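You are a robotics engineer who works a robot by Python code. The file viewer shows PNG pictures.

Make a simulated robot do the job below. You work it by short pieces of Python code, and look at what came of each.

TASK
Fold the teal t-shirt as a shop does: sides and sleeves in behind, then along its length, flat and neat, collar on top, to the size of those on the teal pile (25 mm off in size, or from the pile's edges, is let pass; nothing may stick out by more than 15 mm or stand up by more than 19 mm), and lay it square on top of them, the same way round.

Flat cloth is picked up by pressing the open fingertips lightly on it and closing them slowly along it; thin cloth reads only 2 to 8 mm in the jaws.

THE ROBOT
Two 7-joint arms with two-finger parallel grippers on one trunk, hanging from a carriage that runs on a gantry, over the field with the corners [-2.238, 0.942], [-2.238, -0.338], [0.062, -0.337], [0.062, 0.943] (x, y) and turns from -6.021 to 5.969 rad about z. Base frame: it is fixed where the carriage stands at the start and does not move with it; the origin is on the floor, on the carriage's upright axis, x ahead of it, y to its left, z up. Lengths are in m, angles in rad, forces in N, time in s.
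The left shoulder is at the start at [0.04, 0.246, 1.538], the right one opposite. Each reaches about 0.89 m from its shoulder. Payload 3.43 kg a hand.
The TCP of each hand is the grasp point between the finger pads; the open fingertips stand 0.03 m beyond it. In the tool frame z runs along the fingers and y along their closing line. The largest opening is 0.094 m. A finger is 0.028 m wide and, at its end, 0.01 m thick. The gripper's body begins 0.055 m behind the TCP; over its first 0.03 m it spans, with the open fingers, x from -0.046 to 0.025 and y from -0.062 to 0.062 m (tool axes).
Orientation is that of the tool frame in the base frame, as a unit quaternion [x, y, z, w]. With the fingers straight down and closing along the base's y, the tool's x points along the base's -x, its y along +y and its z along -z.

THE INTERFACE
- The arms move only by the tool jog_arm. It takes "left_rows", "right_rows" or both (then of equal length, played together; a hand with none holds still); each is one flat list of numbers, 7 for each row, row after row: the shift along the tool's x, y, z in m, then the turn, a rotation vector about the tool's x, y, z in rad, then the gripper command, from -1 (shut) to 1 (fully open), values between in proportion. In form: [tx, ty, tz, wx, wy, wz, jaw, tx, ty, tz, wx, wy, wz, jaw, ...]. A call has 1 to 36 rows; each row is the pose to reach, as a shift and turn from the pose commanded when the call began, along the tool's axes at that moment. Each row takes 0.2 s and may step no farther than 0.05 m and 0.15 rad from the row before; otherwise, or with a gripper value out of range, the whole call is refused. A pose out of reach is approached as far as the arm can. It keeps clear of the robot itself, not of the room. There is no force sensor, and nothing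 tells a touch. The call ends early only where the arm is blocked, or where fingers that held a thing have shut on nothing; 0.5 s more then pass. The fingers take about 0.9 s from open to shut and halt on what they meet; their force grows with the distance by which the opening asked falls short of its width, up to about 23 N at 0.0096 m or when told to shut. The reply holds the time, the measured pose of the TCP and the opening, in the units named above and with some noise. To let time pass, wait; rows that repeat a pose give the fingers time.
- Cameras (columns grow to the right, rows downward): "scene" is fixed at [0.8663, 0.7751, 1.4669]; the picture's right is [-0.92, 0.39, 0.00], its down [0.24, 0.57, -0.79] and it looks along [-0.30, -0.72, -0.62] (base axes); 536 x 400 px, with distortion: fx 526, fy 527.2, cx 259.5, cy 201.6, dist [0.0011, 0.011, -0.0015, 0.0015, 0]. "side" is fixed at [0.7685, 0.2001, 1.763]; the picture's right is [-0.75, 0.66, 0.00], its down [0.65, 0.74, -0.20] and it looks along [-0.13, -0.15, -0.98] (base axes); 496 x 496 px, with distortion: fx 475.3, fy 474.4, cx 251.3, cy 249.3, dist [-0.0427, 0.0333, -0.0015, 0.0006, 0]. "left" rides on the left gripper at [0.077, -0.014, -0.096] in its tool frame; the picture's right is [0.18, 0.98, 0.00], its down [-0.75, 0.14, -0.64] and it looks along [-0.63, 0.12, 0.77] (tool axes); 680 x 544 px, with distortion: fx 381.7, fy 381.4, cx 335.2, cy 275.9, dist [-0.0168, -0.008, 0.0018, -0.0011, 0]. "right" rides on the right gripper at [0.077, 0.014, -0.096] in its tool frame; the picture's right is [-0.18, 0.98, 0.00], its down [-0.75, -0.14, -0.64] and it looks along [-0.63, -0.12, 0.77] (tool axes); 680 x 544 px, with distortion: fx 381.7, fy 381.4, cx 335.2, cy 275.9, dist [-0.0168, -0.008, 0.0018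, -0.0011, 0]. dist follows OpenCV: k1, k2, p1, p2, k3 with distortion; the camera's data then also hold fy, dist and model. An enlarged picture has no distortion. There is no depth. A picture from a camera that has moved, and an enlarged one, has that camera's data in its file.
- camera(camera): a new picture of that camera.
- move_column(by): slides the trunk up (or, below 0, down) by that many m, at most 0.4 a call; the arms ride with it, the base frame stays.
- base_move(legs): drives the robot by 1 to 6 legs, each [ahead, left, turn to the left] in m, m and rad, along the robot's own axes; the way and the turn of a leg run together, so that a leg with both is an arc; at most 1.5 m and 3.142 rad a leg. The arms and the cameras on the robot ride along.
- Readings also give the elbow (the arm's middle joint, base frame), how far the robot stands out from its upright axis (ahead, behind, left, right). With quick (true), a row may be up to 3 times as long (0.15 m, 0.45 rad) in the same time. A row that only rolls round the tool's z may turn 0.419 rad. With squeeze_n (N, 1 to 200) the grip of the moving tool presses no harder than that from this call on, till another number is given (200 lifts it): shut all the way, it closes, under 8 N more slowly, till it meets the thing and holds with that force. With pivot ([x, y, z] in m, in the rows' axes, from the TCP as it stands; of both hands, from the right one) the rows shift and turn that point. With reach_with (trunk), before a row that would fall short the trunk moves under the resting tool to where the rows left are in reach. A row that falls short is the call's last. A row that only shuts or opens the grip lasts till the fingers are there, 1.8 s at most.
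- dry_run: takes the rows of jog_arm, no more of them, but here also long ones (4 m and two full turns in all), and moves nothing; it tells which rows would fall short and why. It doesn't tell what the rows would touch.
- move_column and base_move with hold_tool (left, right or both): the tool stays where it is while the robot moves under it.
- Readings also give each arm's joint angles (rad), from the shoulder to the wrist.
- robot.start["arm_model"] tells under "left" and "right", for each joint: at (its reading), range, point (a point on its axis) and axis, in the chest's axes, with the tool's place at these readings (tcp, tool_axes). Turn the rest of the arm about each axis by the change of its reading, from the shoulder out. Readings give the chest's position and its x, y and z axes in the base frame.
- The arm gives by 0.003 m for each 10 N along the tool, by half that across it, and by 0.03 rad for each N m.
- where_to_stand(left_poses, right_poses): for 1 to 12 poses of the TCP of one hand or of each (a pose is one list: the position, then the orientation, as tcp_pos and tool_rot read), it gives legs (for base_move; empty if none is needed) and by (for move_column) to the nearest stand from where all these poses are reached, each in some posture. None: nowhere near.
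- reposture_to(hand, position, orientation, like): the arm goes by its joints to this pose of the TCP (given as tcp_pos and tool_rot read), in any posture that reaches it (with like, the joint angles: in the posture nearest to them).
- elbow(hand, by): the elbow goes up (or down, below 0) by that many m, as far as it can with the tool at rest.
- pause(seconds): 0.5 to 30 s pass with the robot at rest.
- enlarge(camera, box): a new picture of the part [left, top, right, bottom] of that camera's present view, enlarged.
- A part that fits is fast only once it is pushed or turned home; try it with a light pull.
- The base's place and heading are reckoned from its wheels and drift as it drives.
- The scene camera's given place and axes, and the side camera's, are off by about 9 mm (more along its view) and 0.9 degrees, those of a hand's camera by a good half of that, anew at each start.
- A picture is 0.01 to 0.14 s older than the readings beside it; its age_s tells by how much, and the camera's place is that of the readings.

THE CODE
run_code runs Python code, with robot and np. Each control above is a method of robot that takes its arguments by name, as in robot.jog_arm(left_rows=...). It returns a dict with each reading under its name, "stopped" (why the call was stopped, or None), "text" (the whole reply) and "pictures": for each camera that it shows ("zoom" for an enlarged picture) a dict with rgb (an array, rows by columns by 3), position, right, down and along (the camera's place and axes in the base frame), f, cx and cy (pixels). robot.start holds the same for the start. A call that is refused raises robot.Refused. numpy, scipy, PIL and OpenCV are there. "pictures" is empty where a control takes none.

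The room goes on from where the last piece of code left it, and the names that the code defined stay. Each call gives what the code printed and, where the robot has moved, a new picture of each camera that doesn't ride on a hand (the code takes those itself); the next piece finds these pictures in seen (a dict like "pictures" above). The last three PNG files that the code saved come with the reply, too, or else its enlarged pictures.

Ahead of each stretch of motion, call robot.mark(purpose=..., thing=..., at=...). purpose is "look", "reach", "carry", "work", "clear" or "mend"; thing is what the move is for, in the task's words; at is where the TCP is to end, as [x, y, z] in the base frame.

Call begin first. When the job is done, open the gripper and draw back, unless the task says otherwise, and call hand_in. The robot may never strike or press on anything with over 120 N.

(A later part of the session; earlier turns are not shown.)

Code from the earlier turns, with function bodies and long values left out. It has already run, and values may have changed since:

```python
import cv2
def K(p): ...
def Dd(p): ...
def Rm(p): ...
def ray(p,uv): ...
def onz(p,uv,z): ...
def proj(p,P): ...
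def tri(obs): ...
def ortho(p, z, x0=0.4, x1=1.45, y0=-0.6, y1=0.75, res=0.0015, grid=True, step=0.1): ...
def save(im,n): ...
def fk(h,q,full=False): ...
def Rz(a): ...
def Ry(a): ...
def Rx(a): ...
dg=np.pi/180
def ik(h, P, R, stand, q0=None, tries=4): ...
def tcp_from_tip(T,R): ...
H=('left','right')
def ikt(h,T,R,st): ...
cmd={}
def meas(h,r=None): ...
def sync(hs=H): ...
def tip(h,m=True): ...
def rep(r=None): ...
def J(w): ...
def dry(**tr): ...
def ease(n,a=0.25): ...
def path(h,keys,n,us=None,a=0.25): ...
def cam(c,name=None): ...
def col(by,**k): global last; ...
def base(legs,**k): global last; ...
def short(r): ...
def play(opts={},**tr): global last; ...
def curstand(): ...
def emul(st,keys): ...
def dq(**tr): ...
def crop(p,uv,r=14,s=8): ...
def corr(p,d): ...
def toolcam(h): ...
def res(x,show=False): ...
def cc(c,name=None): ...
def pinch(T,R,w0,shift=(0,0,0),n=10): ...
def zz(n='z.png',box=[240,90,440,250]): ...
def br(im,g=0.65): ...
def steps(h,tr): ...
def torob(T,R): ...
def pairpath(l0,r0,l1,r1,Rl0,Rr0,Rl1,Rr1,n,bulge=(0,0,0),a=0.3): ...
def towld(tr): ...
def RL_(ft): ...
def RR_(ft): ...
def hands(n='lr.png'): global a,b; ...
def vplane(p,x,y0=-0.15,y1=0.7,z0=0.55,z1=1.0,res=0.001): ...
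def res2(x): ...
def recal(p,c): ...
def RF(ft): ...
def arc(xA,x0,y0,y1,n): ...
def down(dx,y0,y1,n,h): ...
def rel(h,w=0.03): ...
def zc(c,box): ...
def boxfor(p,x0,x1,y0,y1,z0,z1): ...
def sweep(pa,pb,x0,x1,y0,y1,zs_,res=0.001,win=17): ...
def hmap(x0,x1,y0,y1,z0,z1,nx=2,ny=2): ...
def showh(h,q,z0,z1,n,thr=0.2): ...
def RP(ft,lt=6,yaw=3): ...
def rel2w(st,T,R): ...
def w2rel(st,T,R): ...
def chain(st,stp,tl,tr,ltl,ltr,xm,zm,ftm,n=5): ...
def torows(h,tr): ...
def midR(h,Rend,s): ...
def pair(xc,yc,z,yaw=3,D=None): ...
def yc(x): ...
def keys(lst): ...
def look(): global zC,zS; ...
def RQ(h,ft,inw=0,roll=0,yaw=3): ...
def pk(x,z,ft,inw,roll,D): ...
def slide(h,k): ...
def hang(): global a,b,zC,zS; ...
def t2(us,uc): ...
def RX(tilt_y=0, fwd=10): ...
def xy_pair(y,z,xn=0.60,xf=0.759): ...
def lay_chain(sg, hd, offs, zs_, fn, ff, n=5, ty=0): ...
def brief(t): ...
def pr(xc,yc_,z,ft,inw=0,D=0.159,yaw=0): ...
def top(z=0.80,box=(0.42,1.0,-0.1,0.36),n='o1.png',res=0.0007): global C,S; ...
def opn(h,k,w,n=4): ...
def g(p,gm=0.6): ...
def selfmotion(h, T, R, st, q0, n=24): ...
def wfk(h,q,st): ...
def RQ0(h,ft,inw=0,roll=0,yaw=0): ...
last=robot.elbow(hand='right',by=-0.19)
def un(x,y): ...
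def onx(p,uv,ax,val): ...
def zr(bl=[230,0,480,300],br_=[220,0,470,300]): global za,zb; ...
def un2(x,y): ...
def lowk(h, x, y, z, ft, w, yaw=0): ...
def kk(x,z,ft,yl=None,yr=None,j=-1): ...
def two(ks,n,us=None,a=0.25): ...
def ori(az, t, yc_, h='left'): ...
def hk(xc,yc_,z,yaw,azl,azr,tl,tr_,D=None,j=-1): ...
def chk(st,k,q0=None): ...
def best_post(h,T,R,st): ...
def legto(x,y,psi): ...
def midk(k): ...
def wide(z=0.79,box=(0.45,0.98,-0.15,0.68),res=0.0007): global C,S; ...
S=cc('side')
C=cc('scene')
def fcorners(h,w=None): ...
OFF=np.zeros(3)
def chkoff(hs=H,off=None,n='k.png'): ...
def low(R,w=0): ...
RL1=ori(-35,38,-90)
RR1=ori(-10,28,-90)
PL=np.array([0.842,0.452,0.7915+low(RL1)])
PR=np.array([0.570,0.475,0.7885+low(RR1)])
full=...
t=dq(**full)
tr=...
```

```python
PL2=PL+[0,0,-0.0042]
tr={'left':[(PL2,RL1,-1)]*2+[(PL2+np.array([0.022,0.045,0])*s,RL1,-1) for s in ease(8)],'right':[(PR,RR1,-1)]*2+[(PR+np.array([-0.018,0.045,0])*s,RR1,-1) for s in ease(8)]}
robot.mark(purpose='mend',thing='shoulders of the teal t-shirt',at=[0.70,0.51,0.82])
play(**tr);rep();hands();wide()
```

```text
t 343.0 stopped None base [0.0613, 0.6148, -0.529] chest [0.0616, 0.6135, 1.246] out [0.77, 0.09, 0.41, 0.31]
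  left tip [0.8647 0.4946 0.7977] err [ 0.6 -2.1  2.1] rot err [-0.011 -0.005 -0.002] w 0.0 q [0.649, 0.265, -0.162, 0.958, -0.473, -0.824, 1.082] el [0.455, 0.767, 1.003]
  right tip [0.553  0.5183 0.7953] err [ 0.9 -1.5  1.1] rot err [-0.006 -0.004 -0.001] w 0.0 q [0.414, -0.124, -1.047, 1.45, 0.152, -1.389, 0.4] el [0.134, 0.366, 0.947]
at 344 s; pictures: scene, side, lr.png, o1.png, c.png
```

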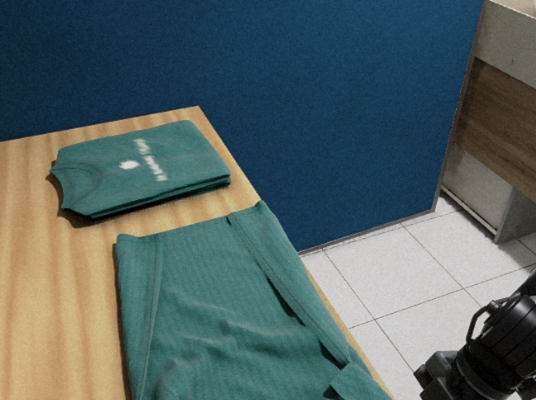

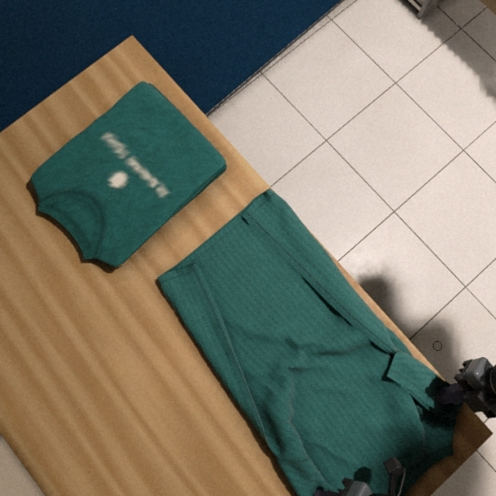

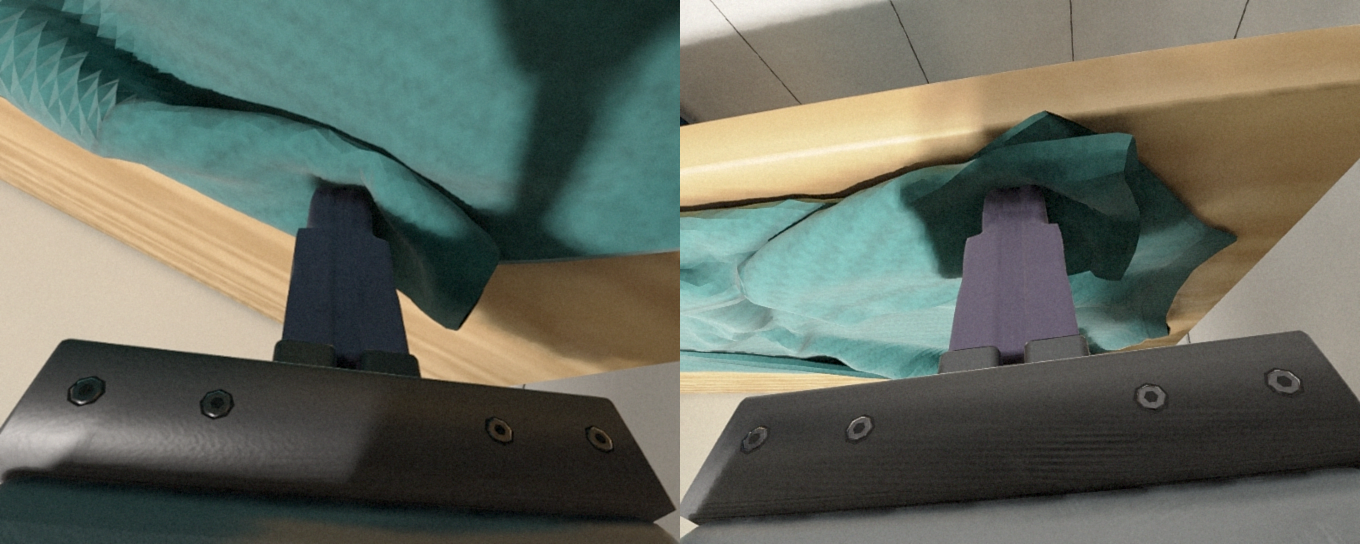

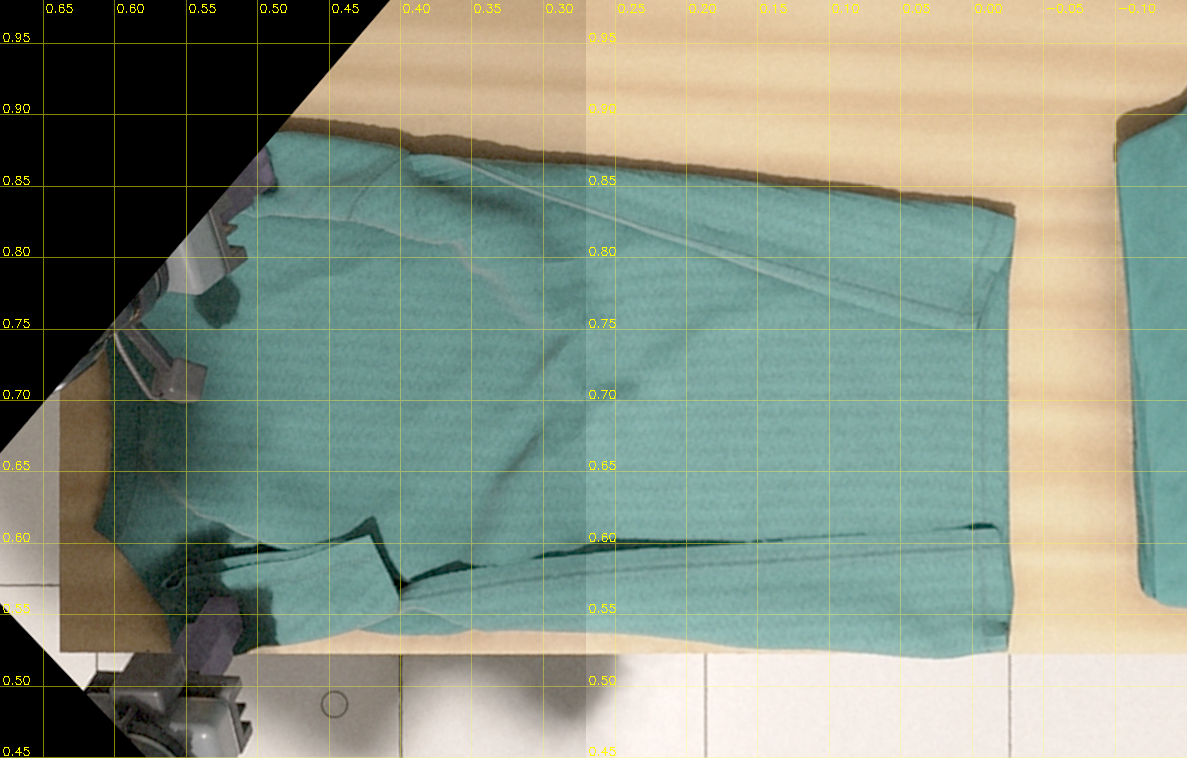

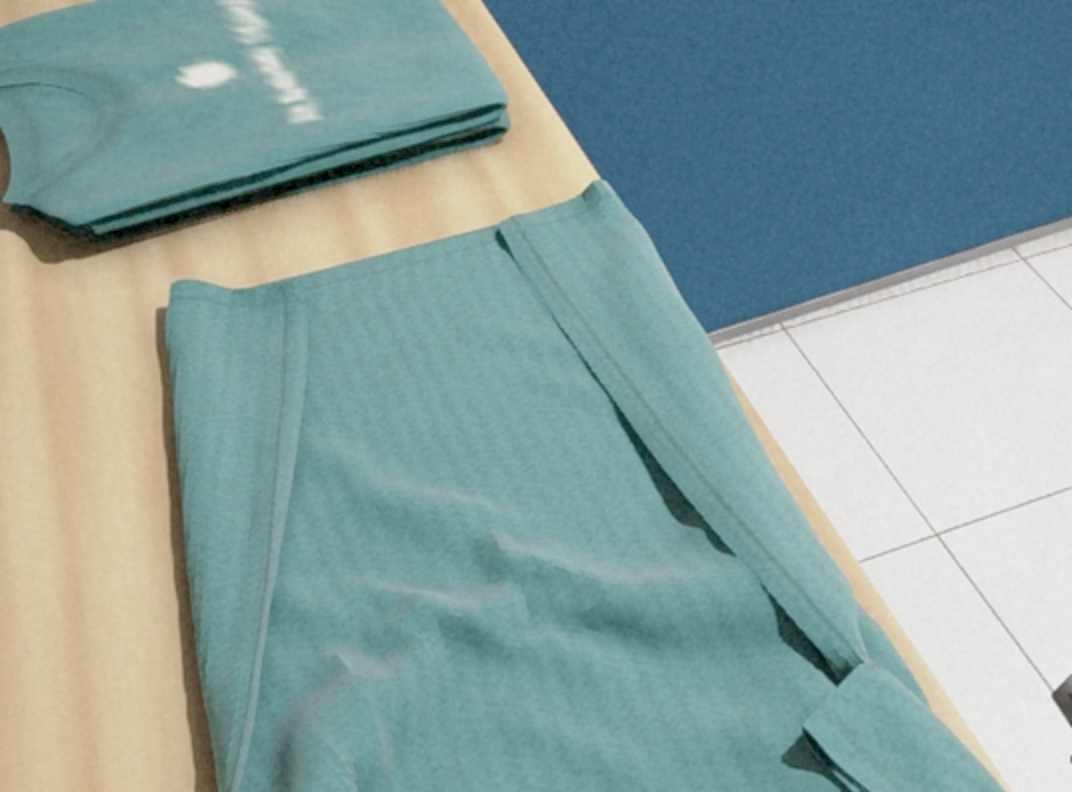

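```python
tr={h:path(h,[(tip(h,False)+[0,-0.002,0.03],cmd[h][1],-1),(tip(h,False)+[-0.02 if h=='left' else 0.02,-0.01,0.085],cmd[h][1],-1)],6) for h in H}
play(**tr)
base([legto(0.058,0.26,-6*dg)]);rep();wide()
RL2=ori(-10,18,-90);RR2=ori(5,18,-90)
PL=np.array([0.690,0.512,0.7805+low(RL2)]);PR=np.array([0.683,0.008,0.7805+low(RR2)])
tr={'left':path('left',[(PL+[0.02,-0.005,0.07],RL2,-1),(PL+[0,0,0.02],RL2,-1),(PL,RL2,-1)],14),'right':path('right',[(PR+[-0.015,0.01,0.07],RR2,-1),(PR+[0,0,0.02],RR2,-1),(PR,RR2,-1)],14)}
print([steps(h,tr[h]) for h in H]);print(dq(**tr))
```

```text
base None
t 348.1 stopped None base [0.0597, 0.2616, -0.101] chest [0.0585, 0.2602, 1.246] out [0.75, 0.09, 0.4, 0.31]
  left tip [0.8257 0.4636 0.8803] err [0. 0. 0.] rot err [0. 0. 0.] w 0.0 q [0.63, 0.23, -0.051, 1.218, -0.634, -1.08, 1.183] el [0.351, 0.553, 0.998]
  right tip [0.5672 0.3737 0.8791] err [0. 0. 0.] rot err [0. 0. 0.] w 0.0 q [0.482, -0.188, -0.946, 1.534, 0.12, -1.566, 0.34] el [0.249, 0.082, 0.964]
[(np.float64(0.0205), 0.079), (np.float64(0.0545), 0.049)]
every row is in reach
at 348 s; pictures: scene, side, o1.png, c.png
```

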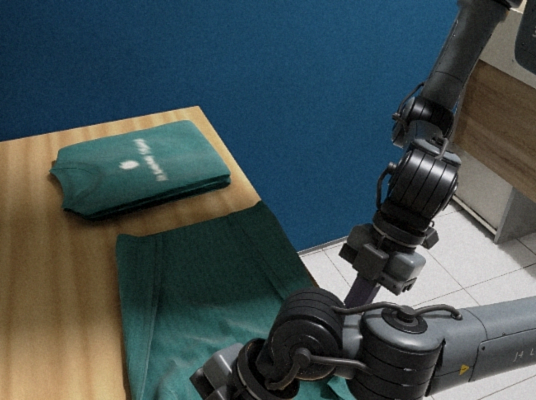

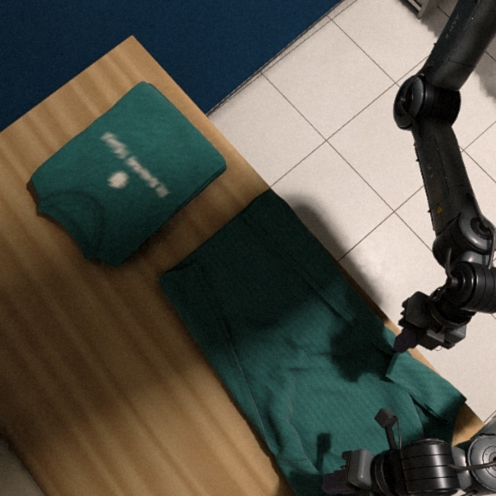

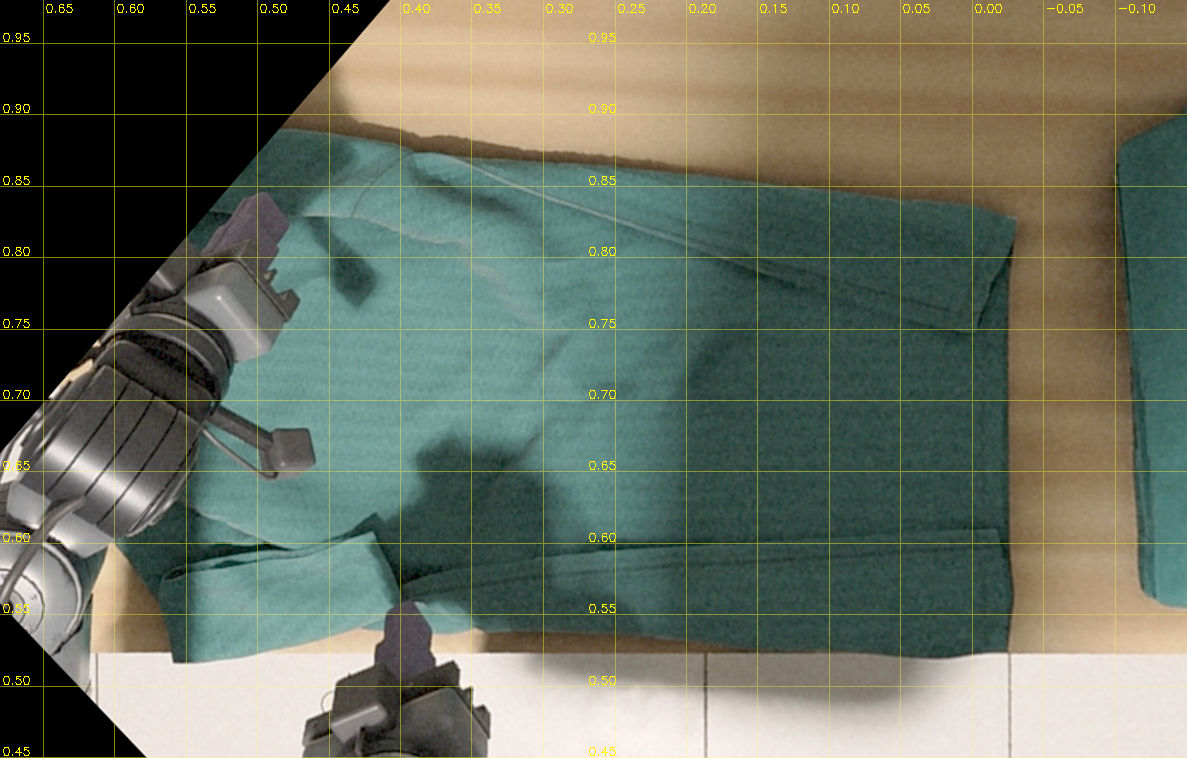

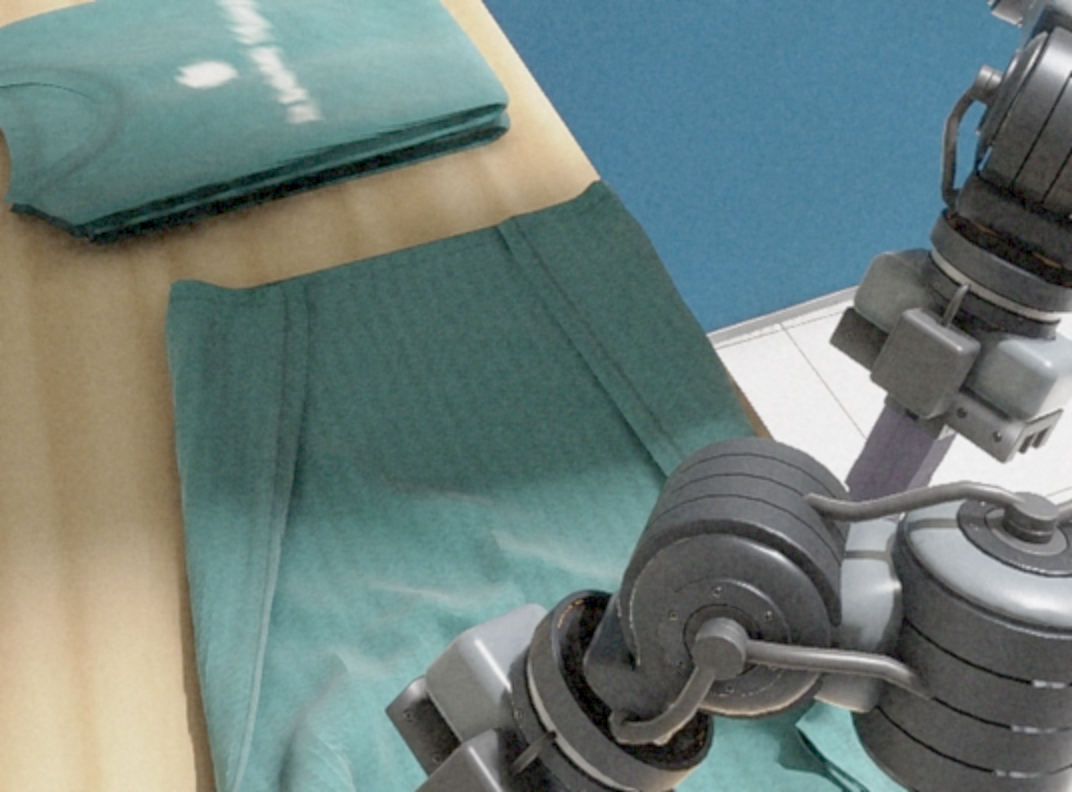

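```python
tr={'left':path('left',[(PL+[0.02,-0.005,0.07],RL2,-1),(PL+[0,0,0.02],RL2,-1),(PL,RL2,-1)],18),'right':path('right',[(PR+[-0.015,0.01,0.07],RR2,-1),(PR+[0,0,0.02],RR2,-1),(PR,RR2,-1)],18)}
tr['left']+=[(PL,RL2,-1)]*9;tr['right']+=[(PR,RR2,-1)]+[(PR+np.array([0.008,-0.042,0])*s,RR2,-1) for s in ease(8)]
print([steps(h,tr[h]) for h in H]);t=dq(**tr);print(t)
if t.startswith('every'):
    robot.mark(purpose='mend',thing='teal t-shirt',at=[0.68,-0.034,0.812])
    play(**tr);rep();hands();wide()
```

```text
[(np.float64(0.0161), 0.062), (np.float64(0.0425), 0.038)]
every row is in reach
t 353.8 stopped None base [0.0597, 0.2613, -0.101] chest [0.059, 0.2605, 1.2463] out [0.68, 0.09, 0.43, 0.31]
  left tip [0.6907 0.5124 0.7866] err [0.6 0.4 2.5] rot err [ 0.001 -0.004 -0.004] w 0.0 q [0.428, 0.14, 0.243, 1.351, -1.065, -1.424, 0.909] el [0.296, 0.538, 0.955]
  right tip [ 0.6923 -0.0316  0.7857] err [1.2 2.3 1.7] rot err [ 0.003 -0.002 -0.002] w 0.0 q [0.508, -0.052, 0.047, 1.23, -0.007, -1.428, -0.124] el [0.265, 0.007, 0.966]
at 354 s; pictures: scene, side, lr.png, o1.png, c.png
```

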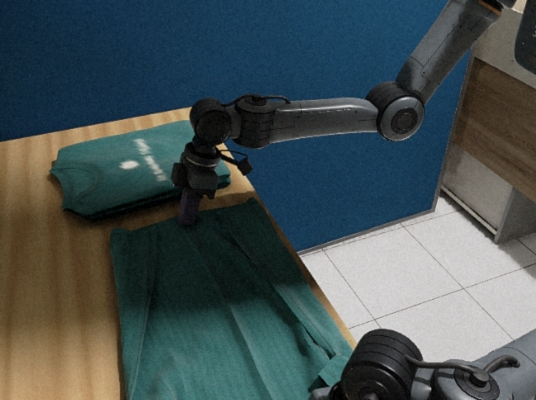

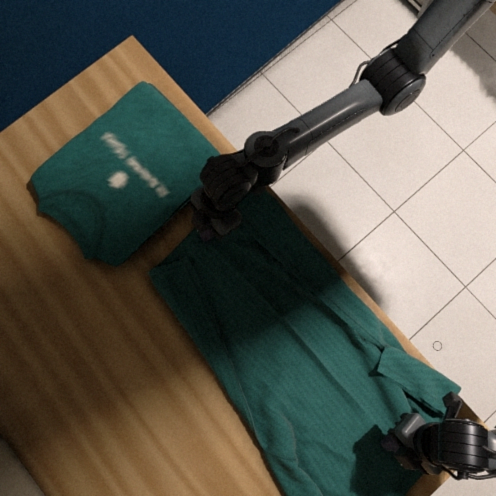

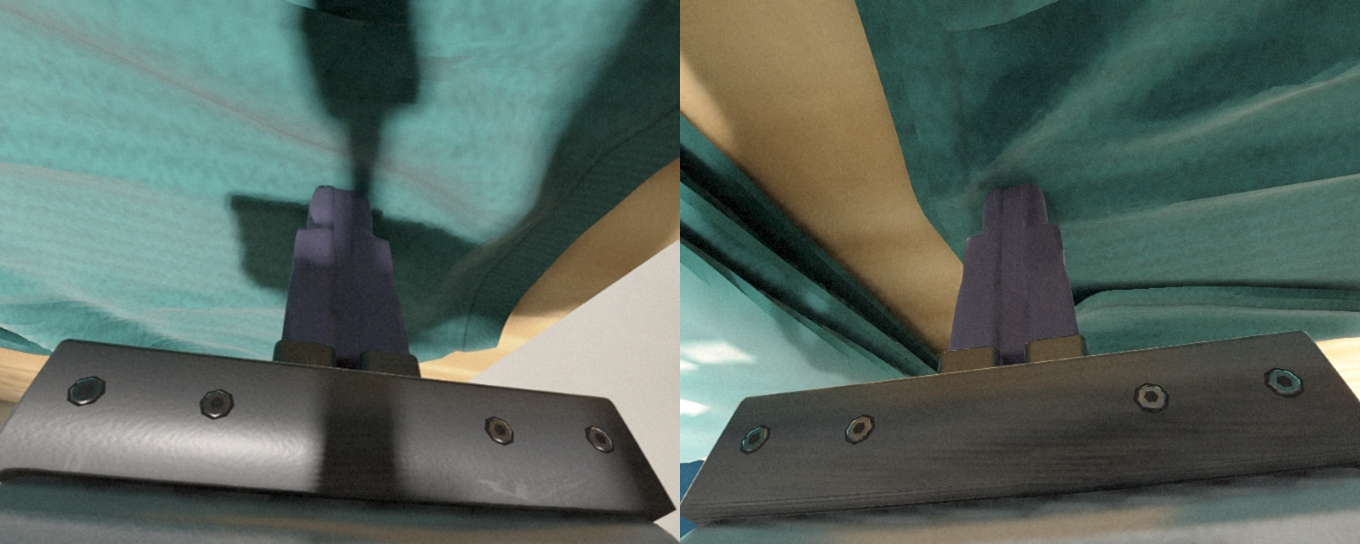

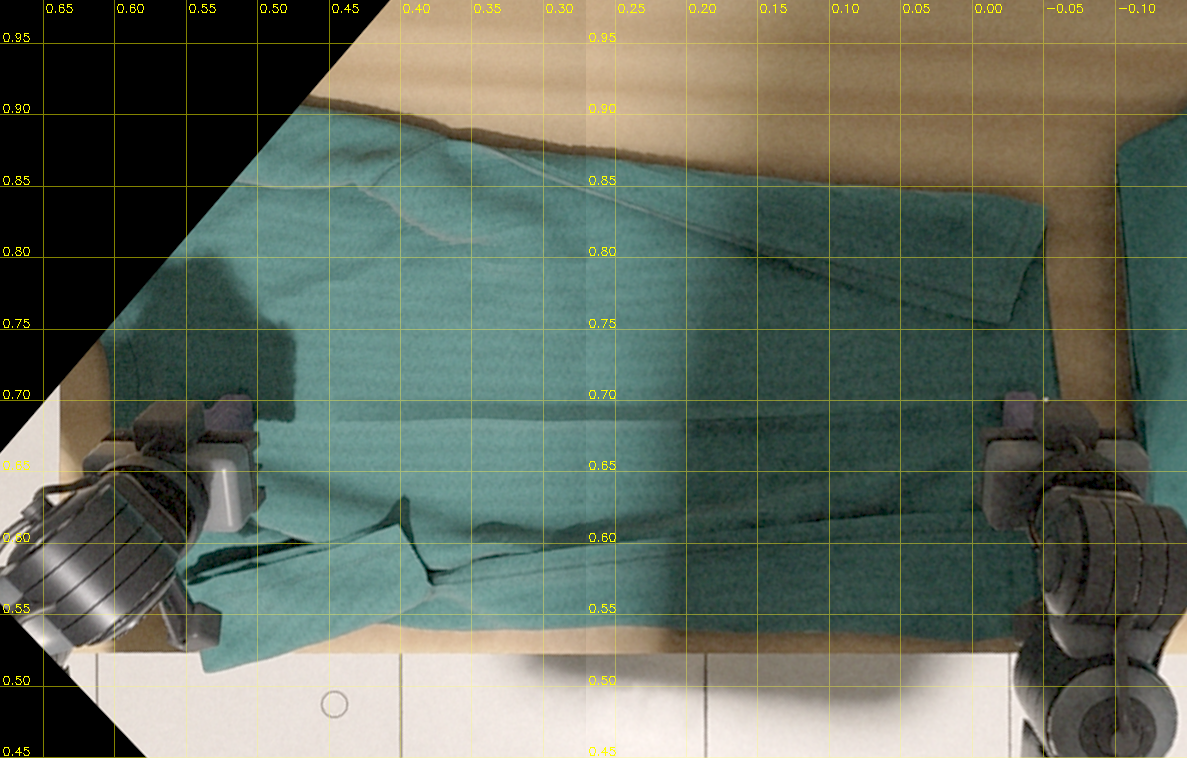

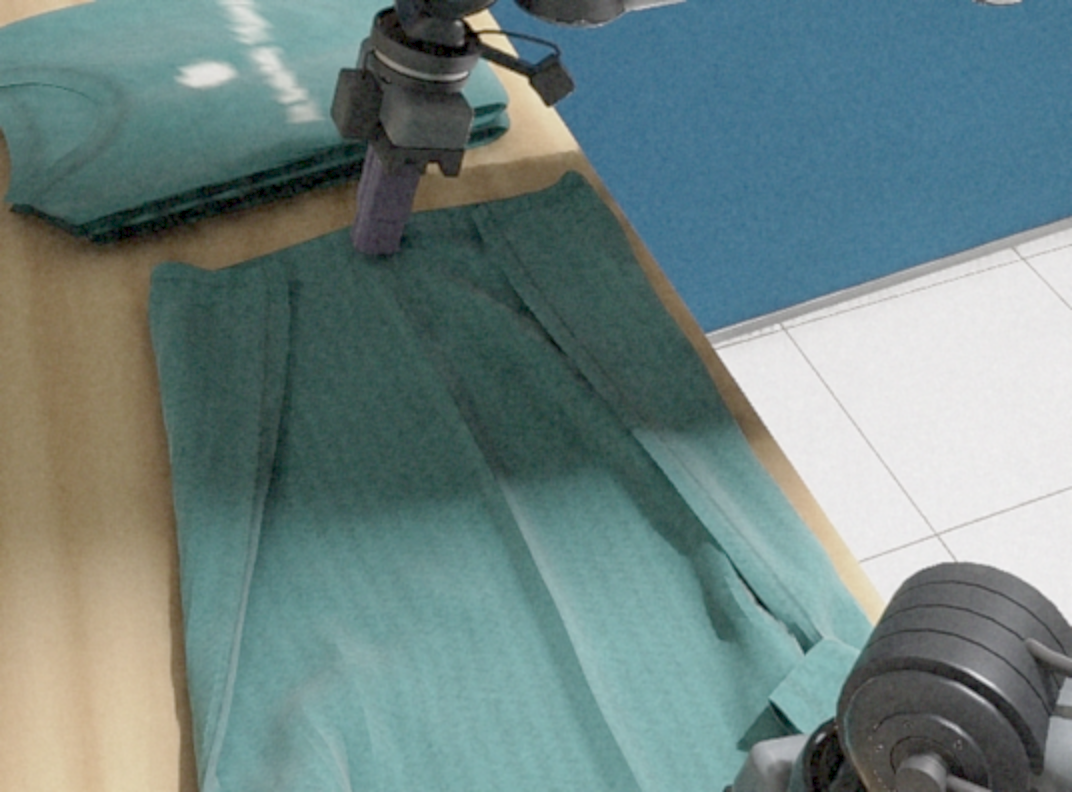

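```python
PR2=tip('right',False)
tr={'left':[(PL,RL2,-1)]*2,'right':[(PR2+[0,0.004,0],RR2,-1),(PR2+[0,0.008,0.0005],RR2,-1)]}
c0={h:cmd[h] for h in H}
cmd['right']=(tcp_from_tip(tr['right'][-1][0],RR2),RR2)
RV0=RQ0('left',0)
tr['left']+=path('left',[(PL+[0,0,0.035],ori(-10,16,-80),-1),((0.685,0.50,0.865),RQ0('left',0),J(0.05))],14,us=[0.25,1])
tr['right']+=path('right',[(PR2+[0,0.012,0.035],ori(5,16,-80),-1),((0.705,0.045,0.850),RQ0('right',0),J(0.04))],14,us=[0.25,1])
cmd.update(c0)
print([steps(h,tr[h]) for h in H]);t=dq(**tr);print(t)
```

```text
[(np.float64(0.0116), 0.172), (np.float64(0.0121), 0.172)]
every row is in reach
at 354 s; pictures: scene, side
```

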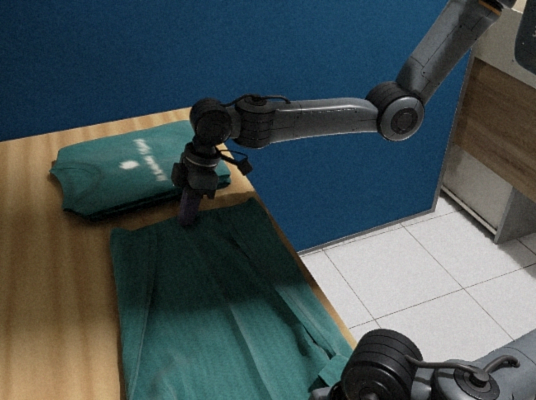

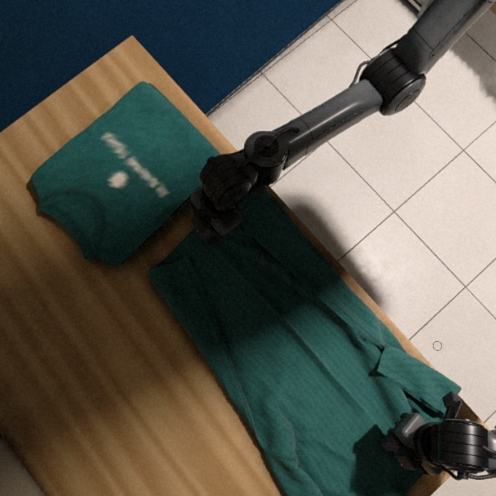

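```python
tr={'left':[(PL,RL2,-1)]*2,'right':[(PR2+[0,0.004,0],RR2,-1),(PR2+[0,0.008,0.0005],RR2,-1)]}
c0={h:cmd[h] for h in H}
cmd['right']=(tcp_from_tip(tr['right'][-1][0],RR2),RR2)
tr['left']+=path('left',[(PL+[0,0,0.035],ori(-10,14,-72),-1),((0.685,0.50,0.865),RQ0('left',0),J(0.05))],16,us=[0.25,1])
tr['right']+=path('right',[(PR2+[0,0.012,0.035],ori(5,14,-72),-1),((0.705,0.045,0.850),RQ0('right',0),J(0.04))],16,us=[0.25,1])
cmd.update(c0)
print([steps(h,tr[h]) for h in H])
robot.mark(purpose='mend',thing='near sleeve and side of the teal t-shirt',at=[0.585,0.50,0.895])
if play(**tr):
    bx,by,b0=last['robot x, y, heading'];base([legto(bx-0.10,by,b0)]);rep();hands();wide()
```

```text
[(np.float64(0.0109), 0.135), (np.float64(0.0109), 0.135)]
base None
t 359.8 stopped None base [-0.0396, 0.2635, -0.106] chest [-0.0411, 0.2611, 1.246] out [0.72, 0.09, 0.36, 0.31]
  left tip [0.585  0.5004 0.8646] err [0. 0. 0.] rot err [0. 0. 0.] w 0.05 q [0.607, -0.01, 0.257, 1.342, -0.421, -1.963, 1.862] el [0.243, 0.483, 0.985]
  right tip [0.605  0.0456 0.8499] err [0. 0. 0.] rot err [0. 0. 0.] w 0.041 q [0.887, -0.101, 0.024, 0.799, -0.632, -1.71, -0.984] el [0.256, 0.016, 1.057]
at 360 s; pictures: scene, side, lr.png, o1.png, c.png
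```

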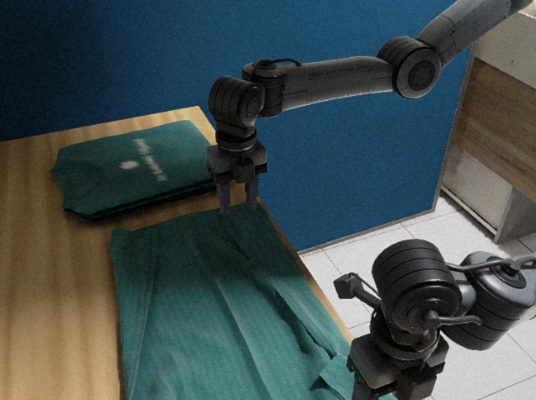

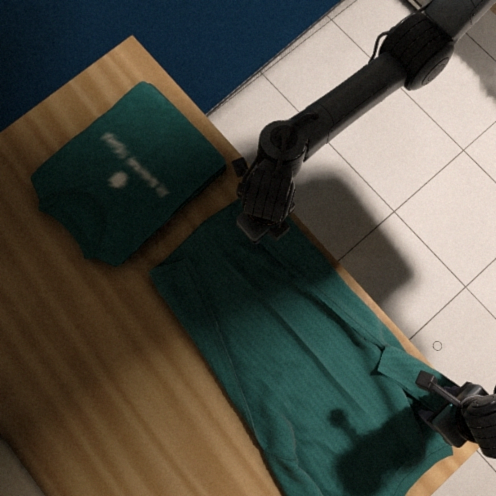

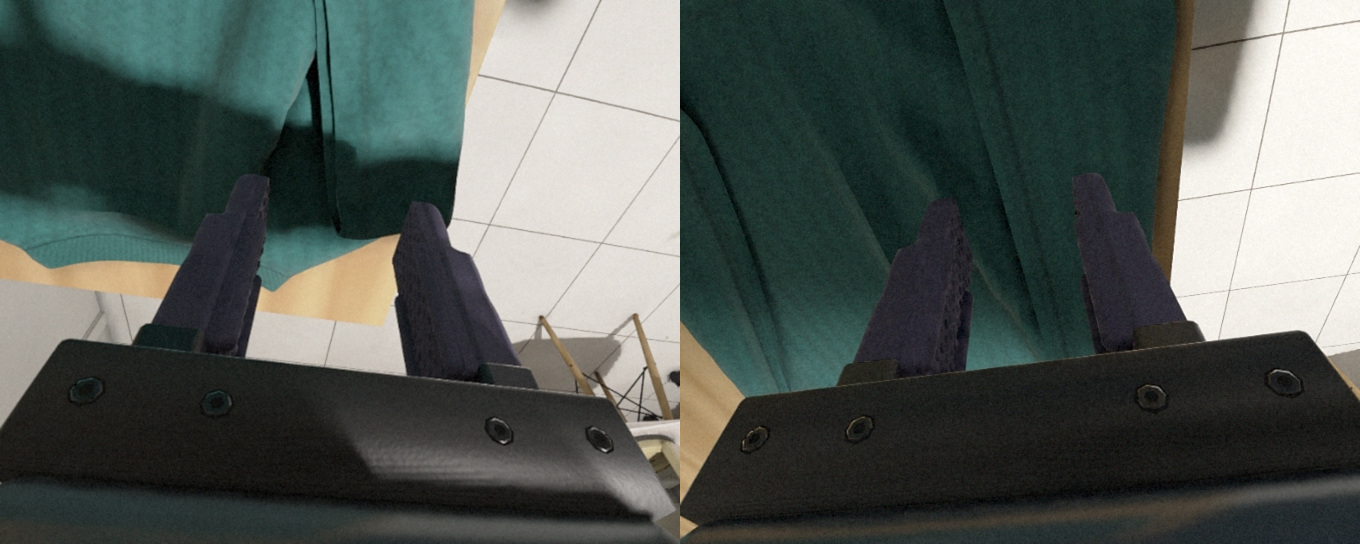

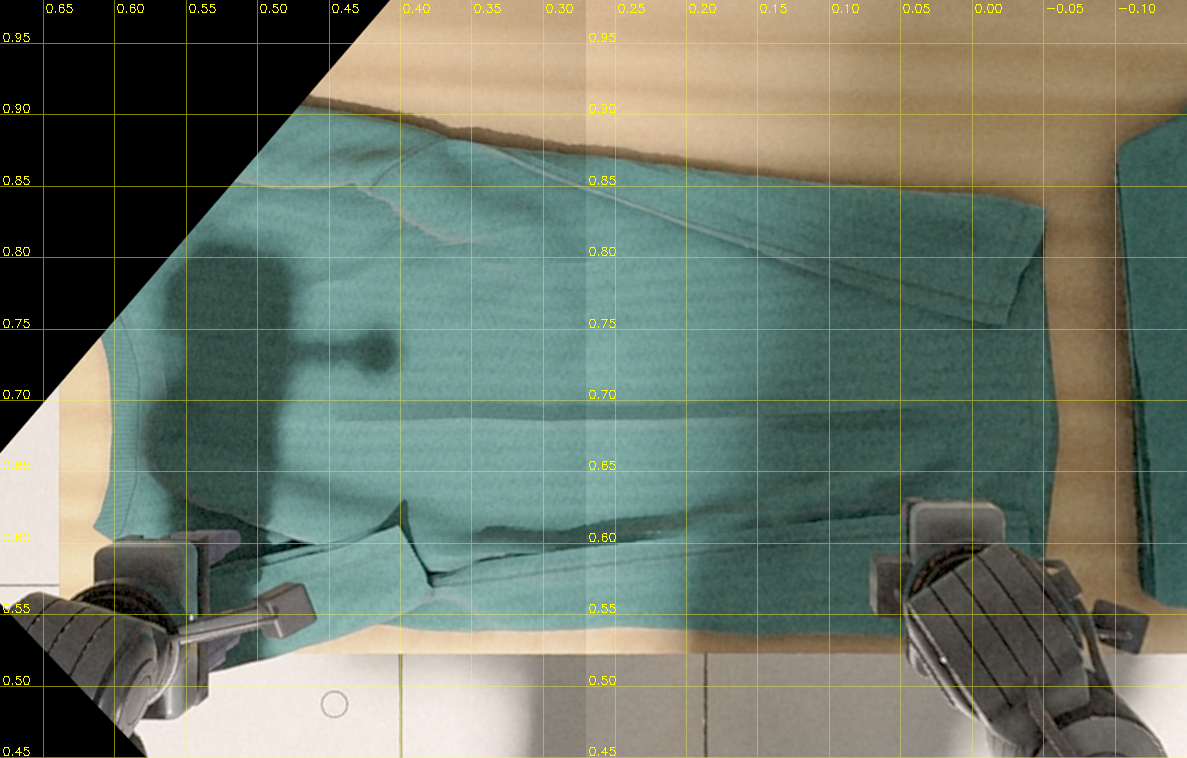

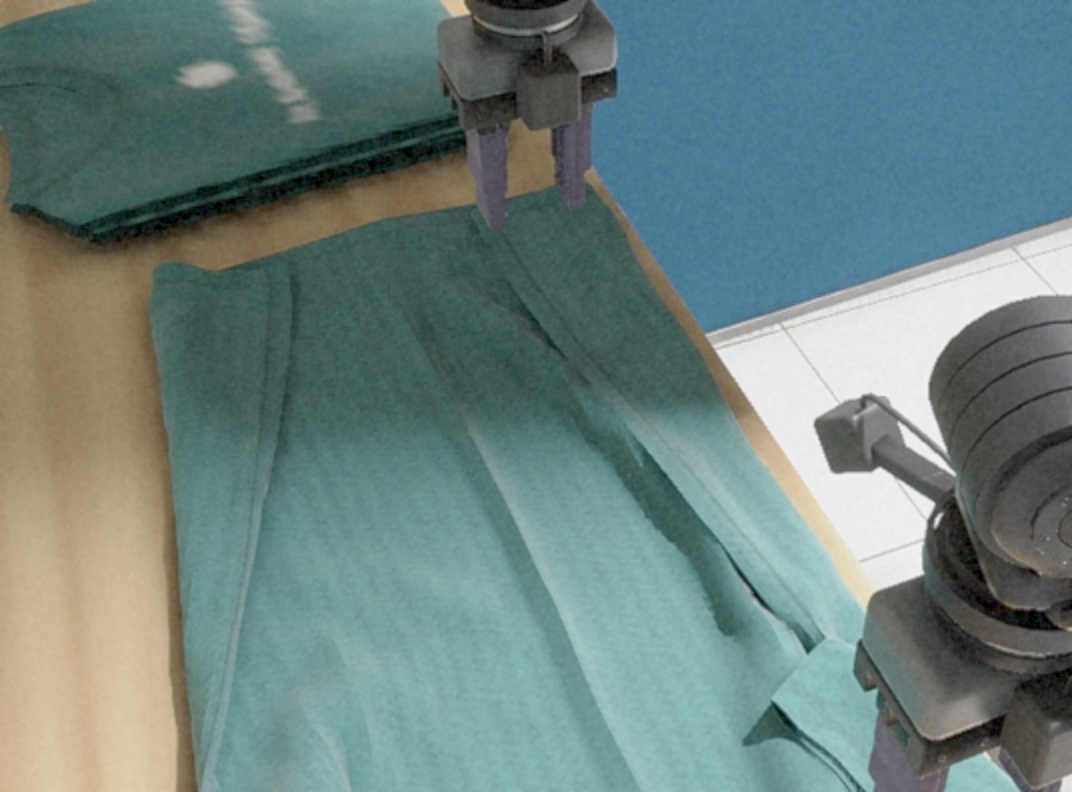

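```python
za=zc('left',[200,0,500,300]);zb=zc('right',[180,0,520,320])
save(np.hstack([cv2.resize(g(za,0.45),None,fx=1.2,fy=1.2),cv2.resize(g(zb,0.4),None,fx=1.2,fy=1.2)]),'z.png')
def hm2(pa,pb,bb,z0=0.775,z1=0.83,n='h.png',step=10):
    h,q=sweep(pa,pb,*bb,np.arange(z0,z1,0.001));hh=np.where(q>0.25,h,np.nan)
    print('   y:',' '.join('%4.0f'%(1000*bb[3]-j) for j in range(5,h.shape[1],step)))
    for i in range(3,h.shape[0],6):
        print('%.3f'%(bb[1]-i*0.001),' '.join('%4.0f'%(1000*(np.nanmedian(hh[max(0,i-2):i+3,j-4:j+5])-0.779)) for j in range(5,h.shape[1],step)))
    return h,q
import warnings;warnings.filterwarnings('ignore')
bb=(0.53,0.68,0.01,0.14)
pC=zc('scene',boxfor(C,*bb,0.78,0.80));h,q=hm2(zb,pC,bb,0.775,0.81)
bb=(0.51,0.66,0.42,0.56)
pS=zc('side',boxfor(S,*bb,0.78,0.81));h,q=hm2(za,pS,bb,0.775,0.83)
save(np.hstack([br(ortho(za,0.80,*bb,0.0003,step=0.02),0.45),br(ortho(pS,0.80,*bb,0.0003,step=0.02),0.45)]),'o1.png')
```

```text
y:  135  125  115  105   95   85   75   65   55   45   35   25   15
0.677  nan  nan   25   25    0    5    4    4   19    4   18   18   16
0.671  nan  nan  nan  nan  nan    5    4    4   19    4    5    5    5
0.665  nan  nan  nan  nan  nan  nan    4   19   19   16   15    6    6
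0.659    6  nan  nan   30  nan  nan  nan   19   17   15   12    9    7
0.653    6   23    8    8  nan  nan   17   16   16   14   11    9    7
0.647    6    7    8    8    8   21   17   16   16   14   10    8    6
0.641  nan   19    8    8   29   29   17   16   16   15    8    5    5
0.635  nan   19   21   29   30   30   17   17    6    6    5    5    5
0.629   -2    8   29   29   30   30    9    7    6    5    5    5    5
0.623   -2   -2   12   12   10    9    8    7    6    6    5    6    6
0.617   -3   14   12   11   10    9    8    8    7    7    7    7    7
0.611   16   14   12   11   10    9    9    8    8    8    8    8    8
0.605   15   13   12   11   10   10    9    9    8    8    8    8    8
0.599   14   13   11   10    9    9    9    9    8    8    8    8    8
0.593   13   12   11    9    9    9    9    8    8    8    8    8    9
0.587   31   29   10    9    9    9    8    8    8    8    8    9    9
0.581   31   29   11    9    9    8    8    8    8    8    9    9    9
0.575   29   29   17   17  nan   31    4    8    8    8    9    9    9
0.569   -4   -4   17   25   26   28   31    7    9    9   10   10    9
0.563   17   20   21   25   27   28   31    8   12   13   13   12   10
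0.557   17   20   22   24   26  nan   31    8   14   15   14   13   12
0.551   15   17   21   23    6   16   17   16   15   15   14   14   13
0.545   12   15   19    5    6   12   16   16   16   15   29   27   14
0.539    7   12   19    6    9   12   16   16   16   15   23   24   23
0.533    7   11   19    7    9   12   15   15   15   14   18   18   19
   y:  555  545  535  525  515  505  495  485  475  465  455  445  435  425
0.657  nan   18   18   17   16   15   12   11    8    6    5  nan  nan  nan
0.651  nan   18   18   18   18   16   12   12   11    8    6  nan  nan  nan
0.645   -2  nan   19   19   19   19   12   14   12   10    8  nan  nan  nan
0.639    1    1  nan   21   21   21   -4   16   16   15   11  nan  nan  nan
0.633    1  nan  nan   22   22   23   -4   19   23   23   24  nan  nan  nan
0.627    1  nan  nan  nan   21   23    0   22   26   25   25  nan  nan  nan
0.621  nan   50   50  nan   19   22   22   25   27   26  nan  nan  nan  nan
0.615  nan   50   50   18   19   22   22   25   26   26   26  nan  nan  nan
0.609   47   50   50   50   18   20   21   23   22   24   26   27  nan  nan
0.603   47   50   50   50   17   18   19   18   19   23   25   27  nan  nan
0.597  nan   41   44   46   15   18   18   18   19   23   25   26  nan  nan
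0.591  nan   39   41   41   15   18   20   20   20   22   25   26  nan  nan
0.585  nan   38   39   39   14   17   21   23   22   22   25   26  nan  nan
0.579  nan  nan   40   38   15   16   22   30   40   49  nan  nan  nan  nan
0.573  nan  nan   50   50   16   16   25   31   36   46  nan  nan  nan  nan
0.567  nan  nan   50   50    7   15   26  nan  nan  nan  nan  nan  nan  nan
0.561  nan  nan   50   50   -3   11   22  nan  nan  nan  nan  nan  nan  nan
0.555  nan  nan   47   50   -4    3  nan  nan  nan  nan  nan  nan  nan  nan
0.549  nan  nan  nan  nan  nan  nan  nan  nan  nan  nan   32   33  nan  nan
0.543  nan  nan  nan  nan  nan  nan  nan  nan  nan  nan   27   27   27  nan
0.537  nan  nan  nan  nan  nan   15   24   27   27   25   22   22   23  nan
0.531  nan  nan  nan   30   33    8   22   22   24   22   20   20   19  nan
0.525  nan  nan  nan   25   28   24   21   20   20   19   15   14   15  nan
0.519  nan  nan   19   21   24   21   18   17   16   14   12   12  nan  nan
0.513   22  nan    4   19   21   17   14   13    9    1  nan  nan  nan  nan
at 360 s; pictures: z.png, o1.png
```

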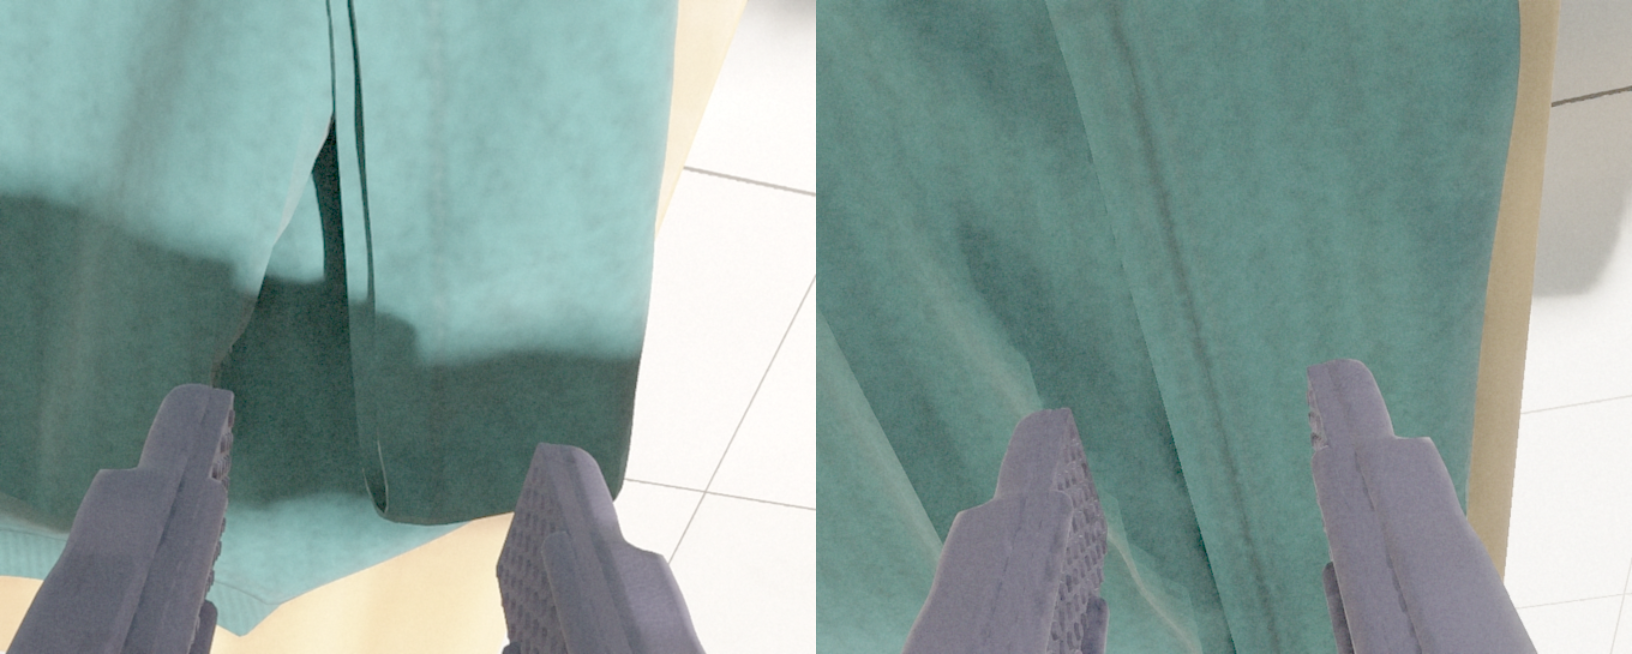

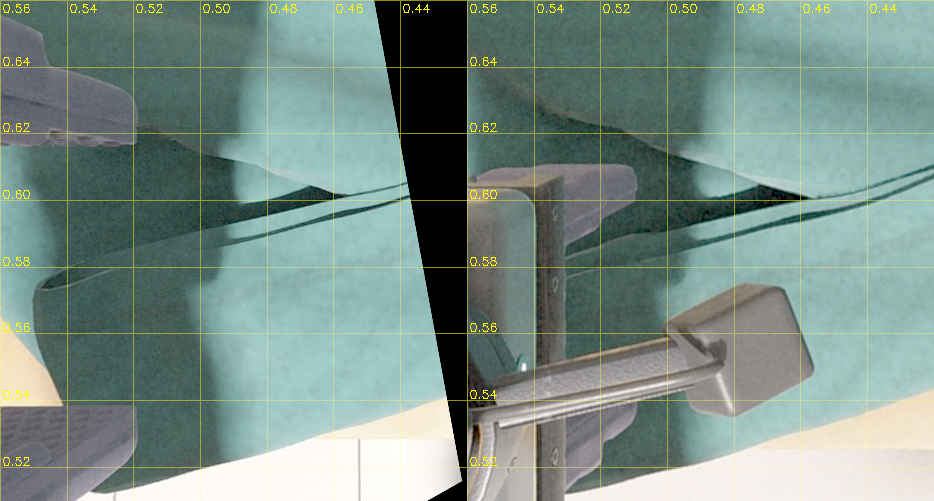

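```python
R=RQ0('left',0);w0=0.042
T=np.array([0.594-w0/2,0.524,0.7925])
tr=path('left',[(T+[0,0,0.03],R,J(w0)),(T,R,J(w0))],7)
tr+=pinch(T,R,w0,(0.009,0,0.002),10)[1:]
print(steps('left',tr));t=dq(left=tr);print(t)
if t.startswith('every'):
    robot.mark(purpose='mend',thing='near sleeve of the teal t-shirt',at=[0.582,0.524,0.824])
    play(left=tr);rep();hands()
    za=zc('left',[220,60,480,300]);save(cv2.resize(g(za,0.45),None,fx=1.5,fy=1.5),'z.png')
```

```text
(np.float64(0.0148), 0.001)
every row is in reach
t 374.9 stopped None base [-0.04, 0.2635, -0.106] chest [-0.0408, 0.2612, 1.246] out [0.72, 0.09, 0.38, 0.31]
  left tip [0.5826 0.524  0.7948] err [0.6 0.  0.3] rot err [-0.001 -0.001  0.   ] w 0.0065 q [0.545, 0.051, 0.248, 1.23, -0.401, -1.785, 1.833] el [0.228, 0.505, 0.973]
  right tip [0.6056 0.0458 0.8505] err [0.6 0.2 0.6] rot err [0. 0. 0.] w 0.041 q [0.887, -0.101, 0.024, 0.799, -0.632, -1.71, -0.984] el [0.256, 0.016, 1.057]
at 376 s; pictures: scene, side, lr.png, z.png
```

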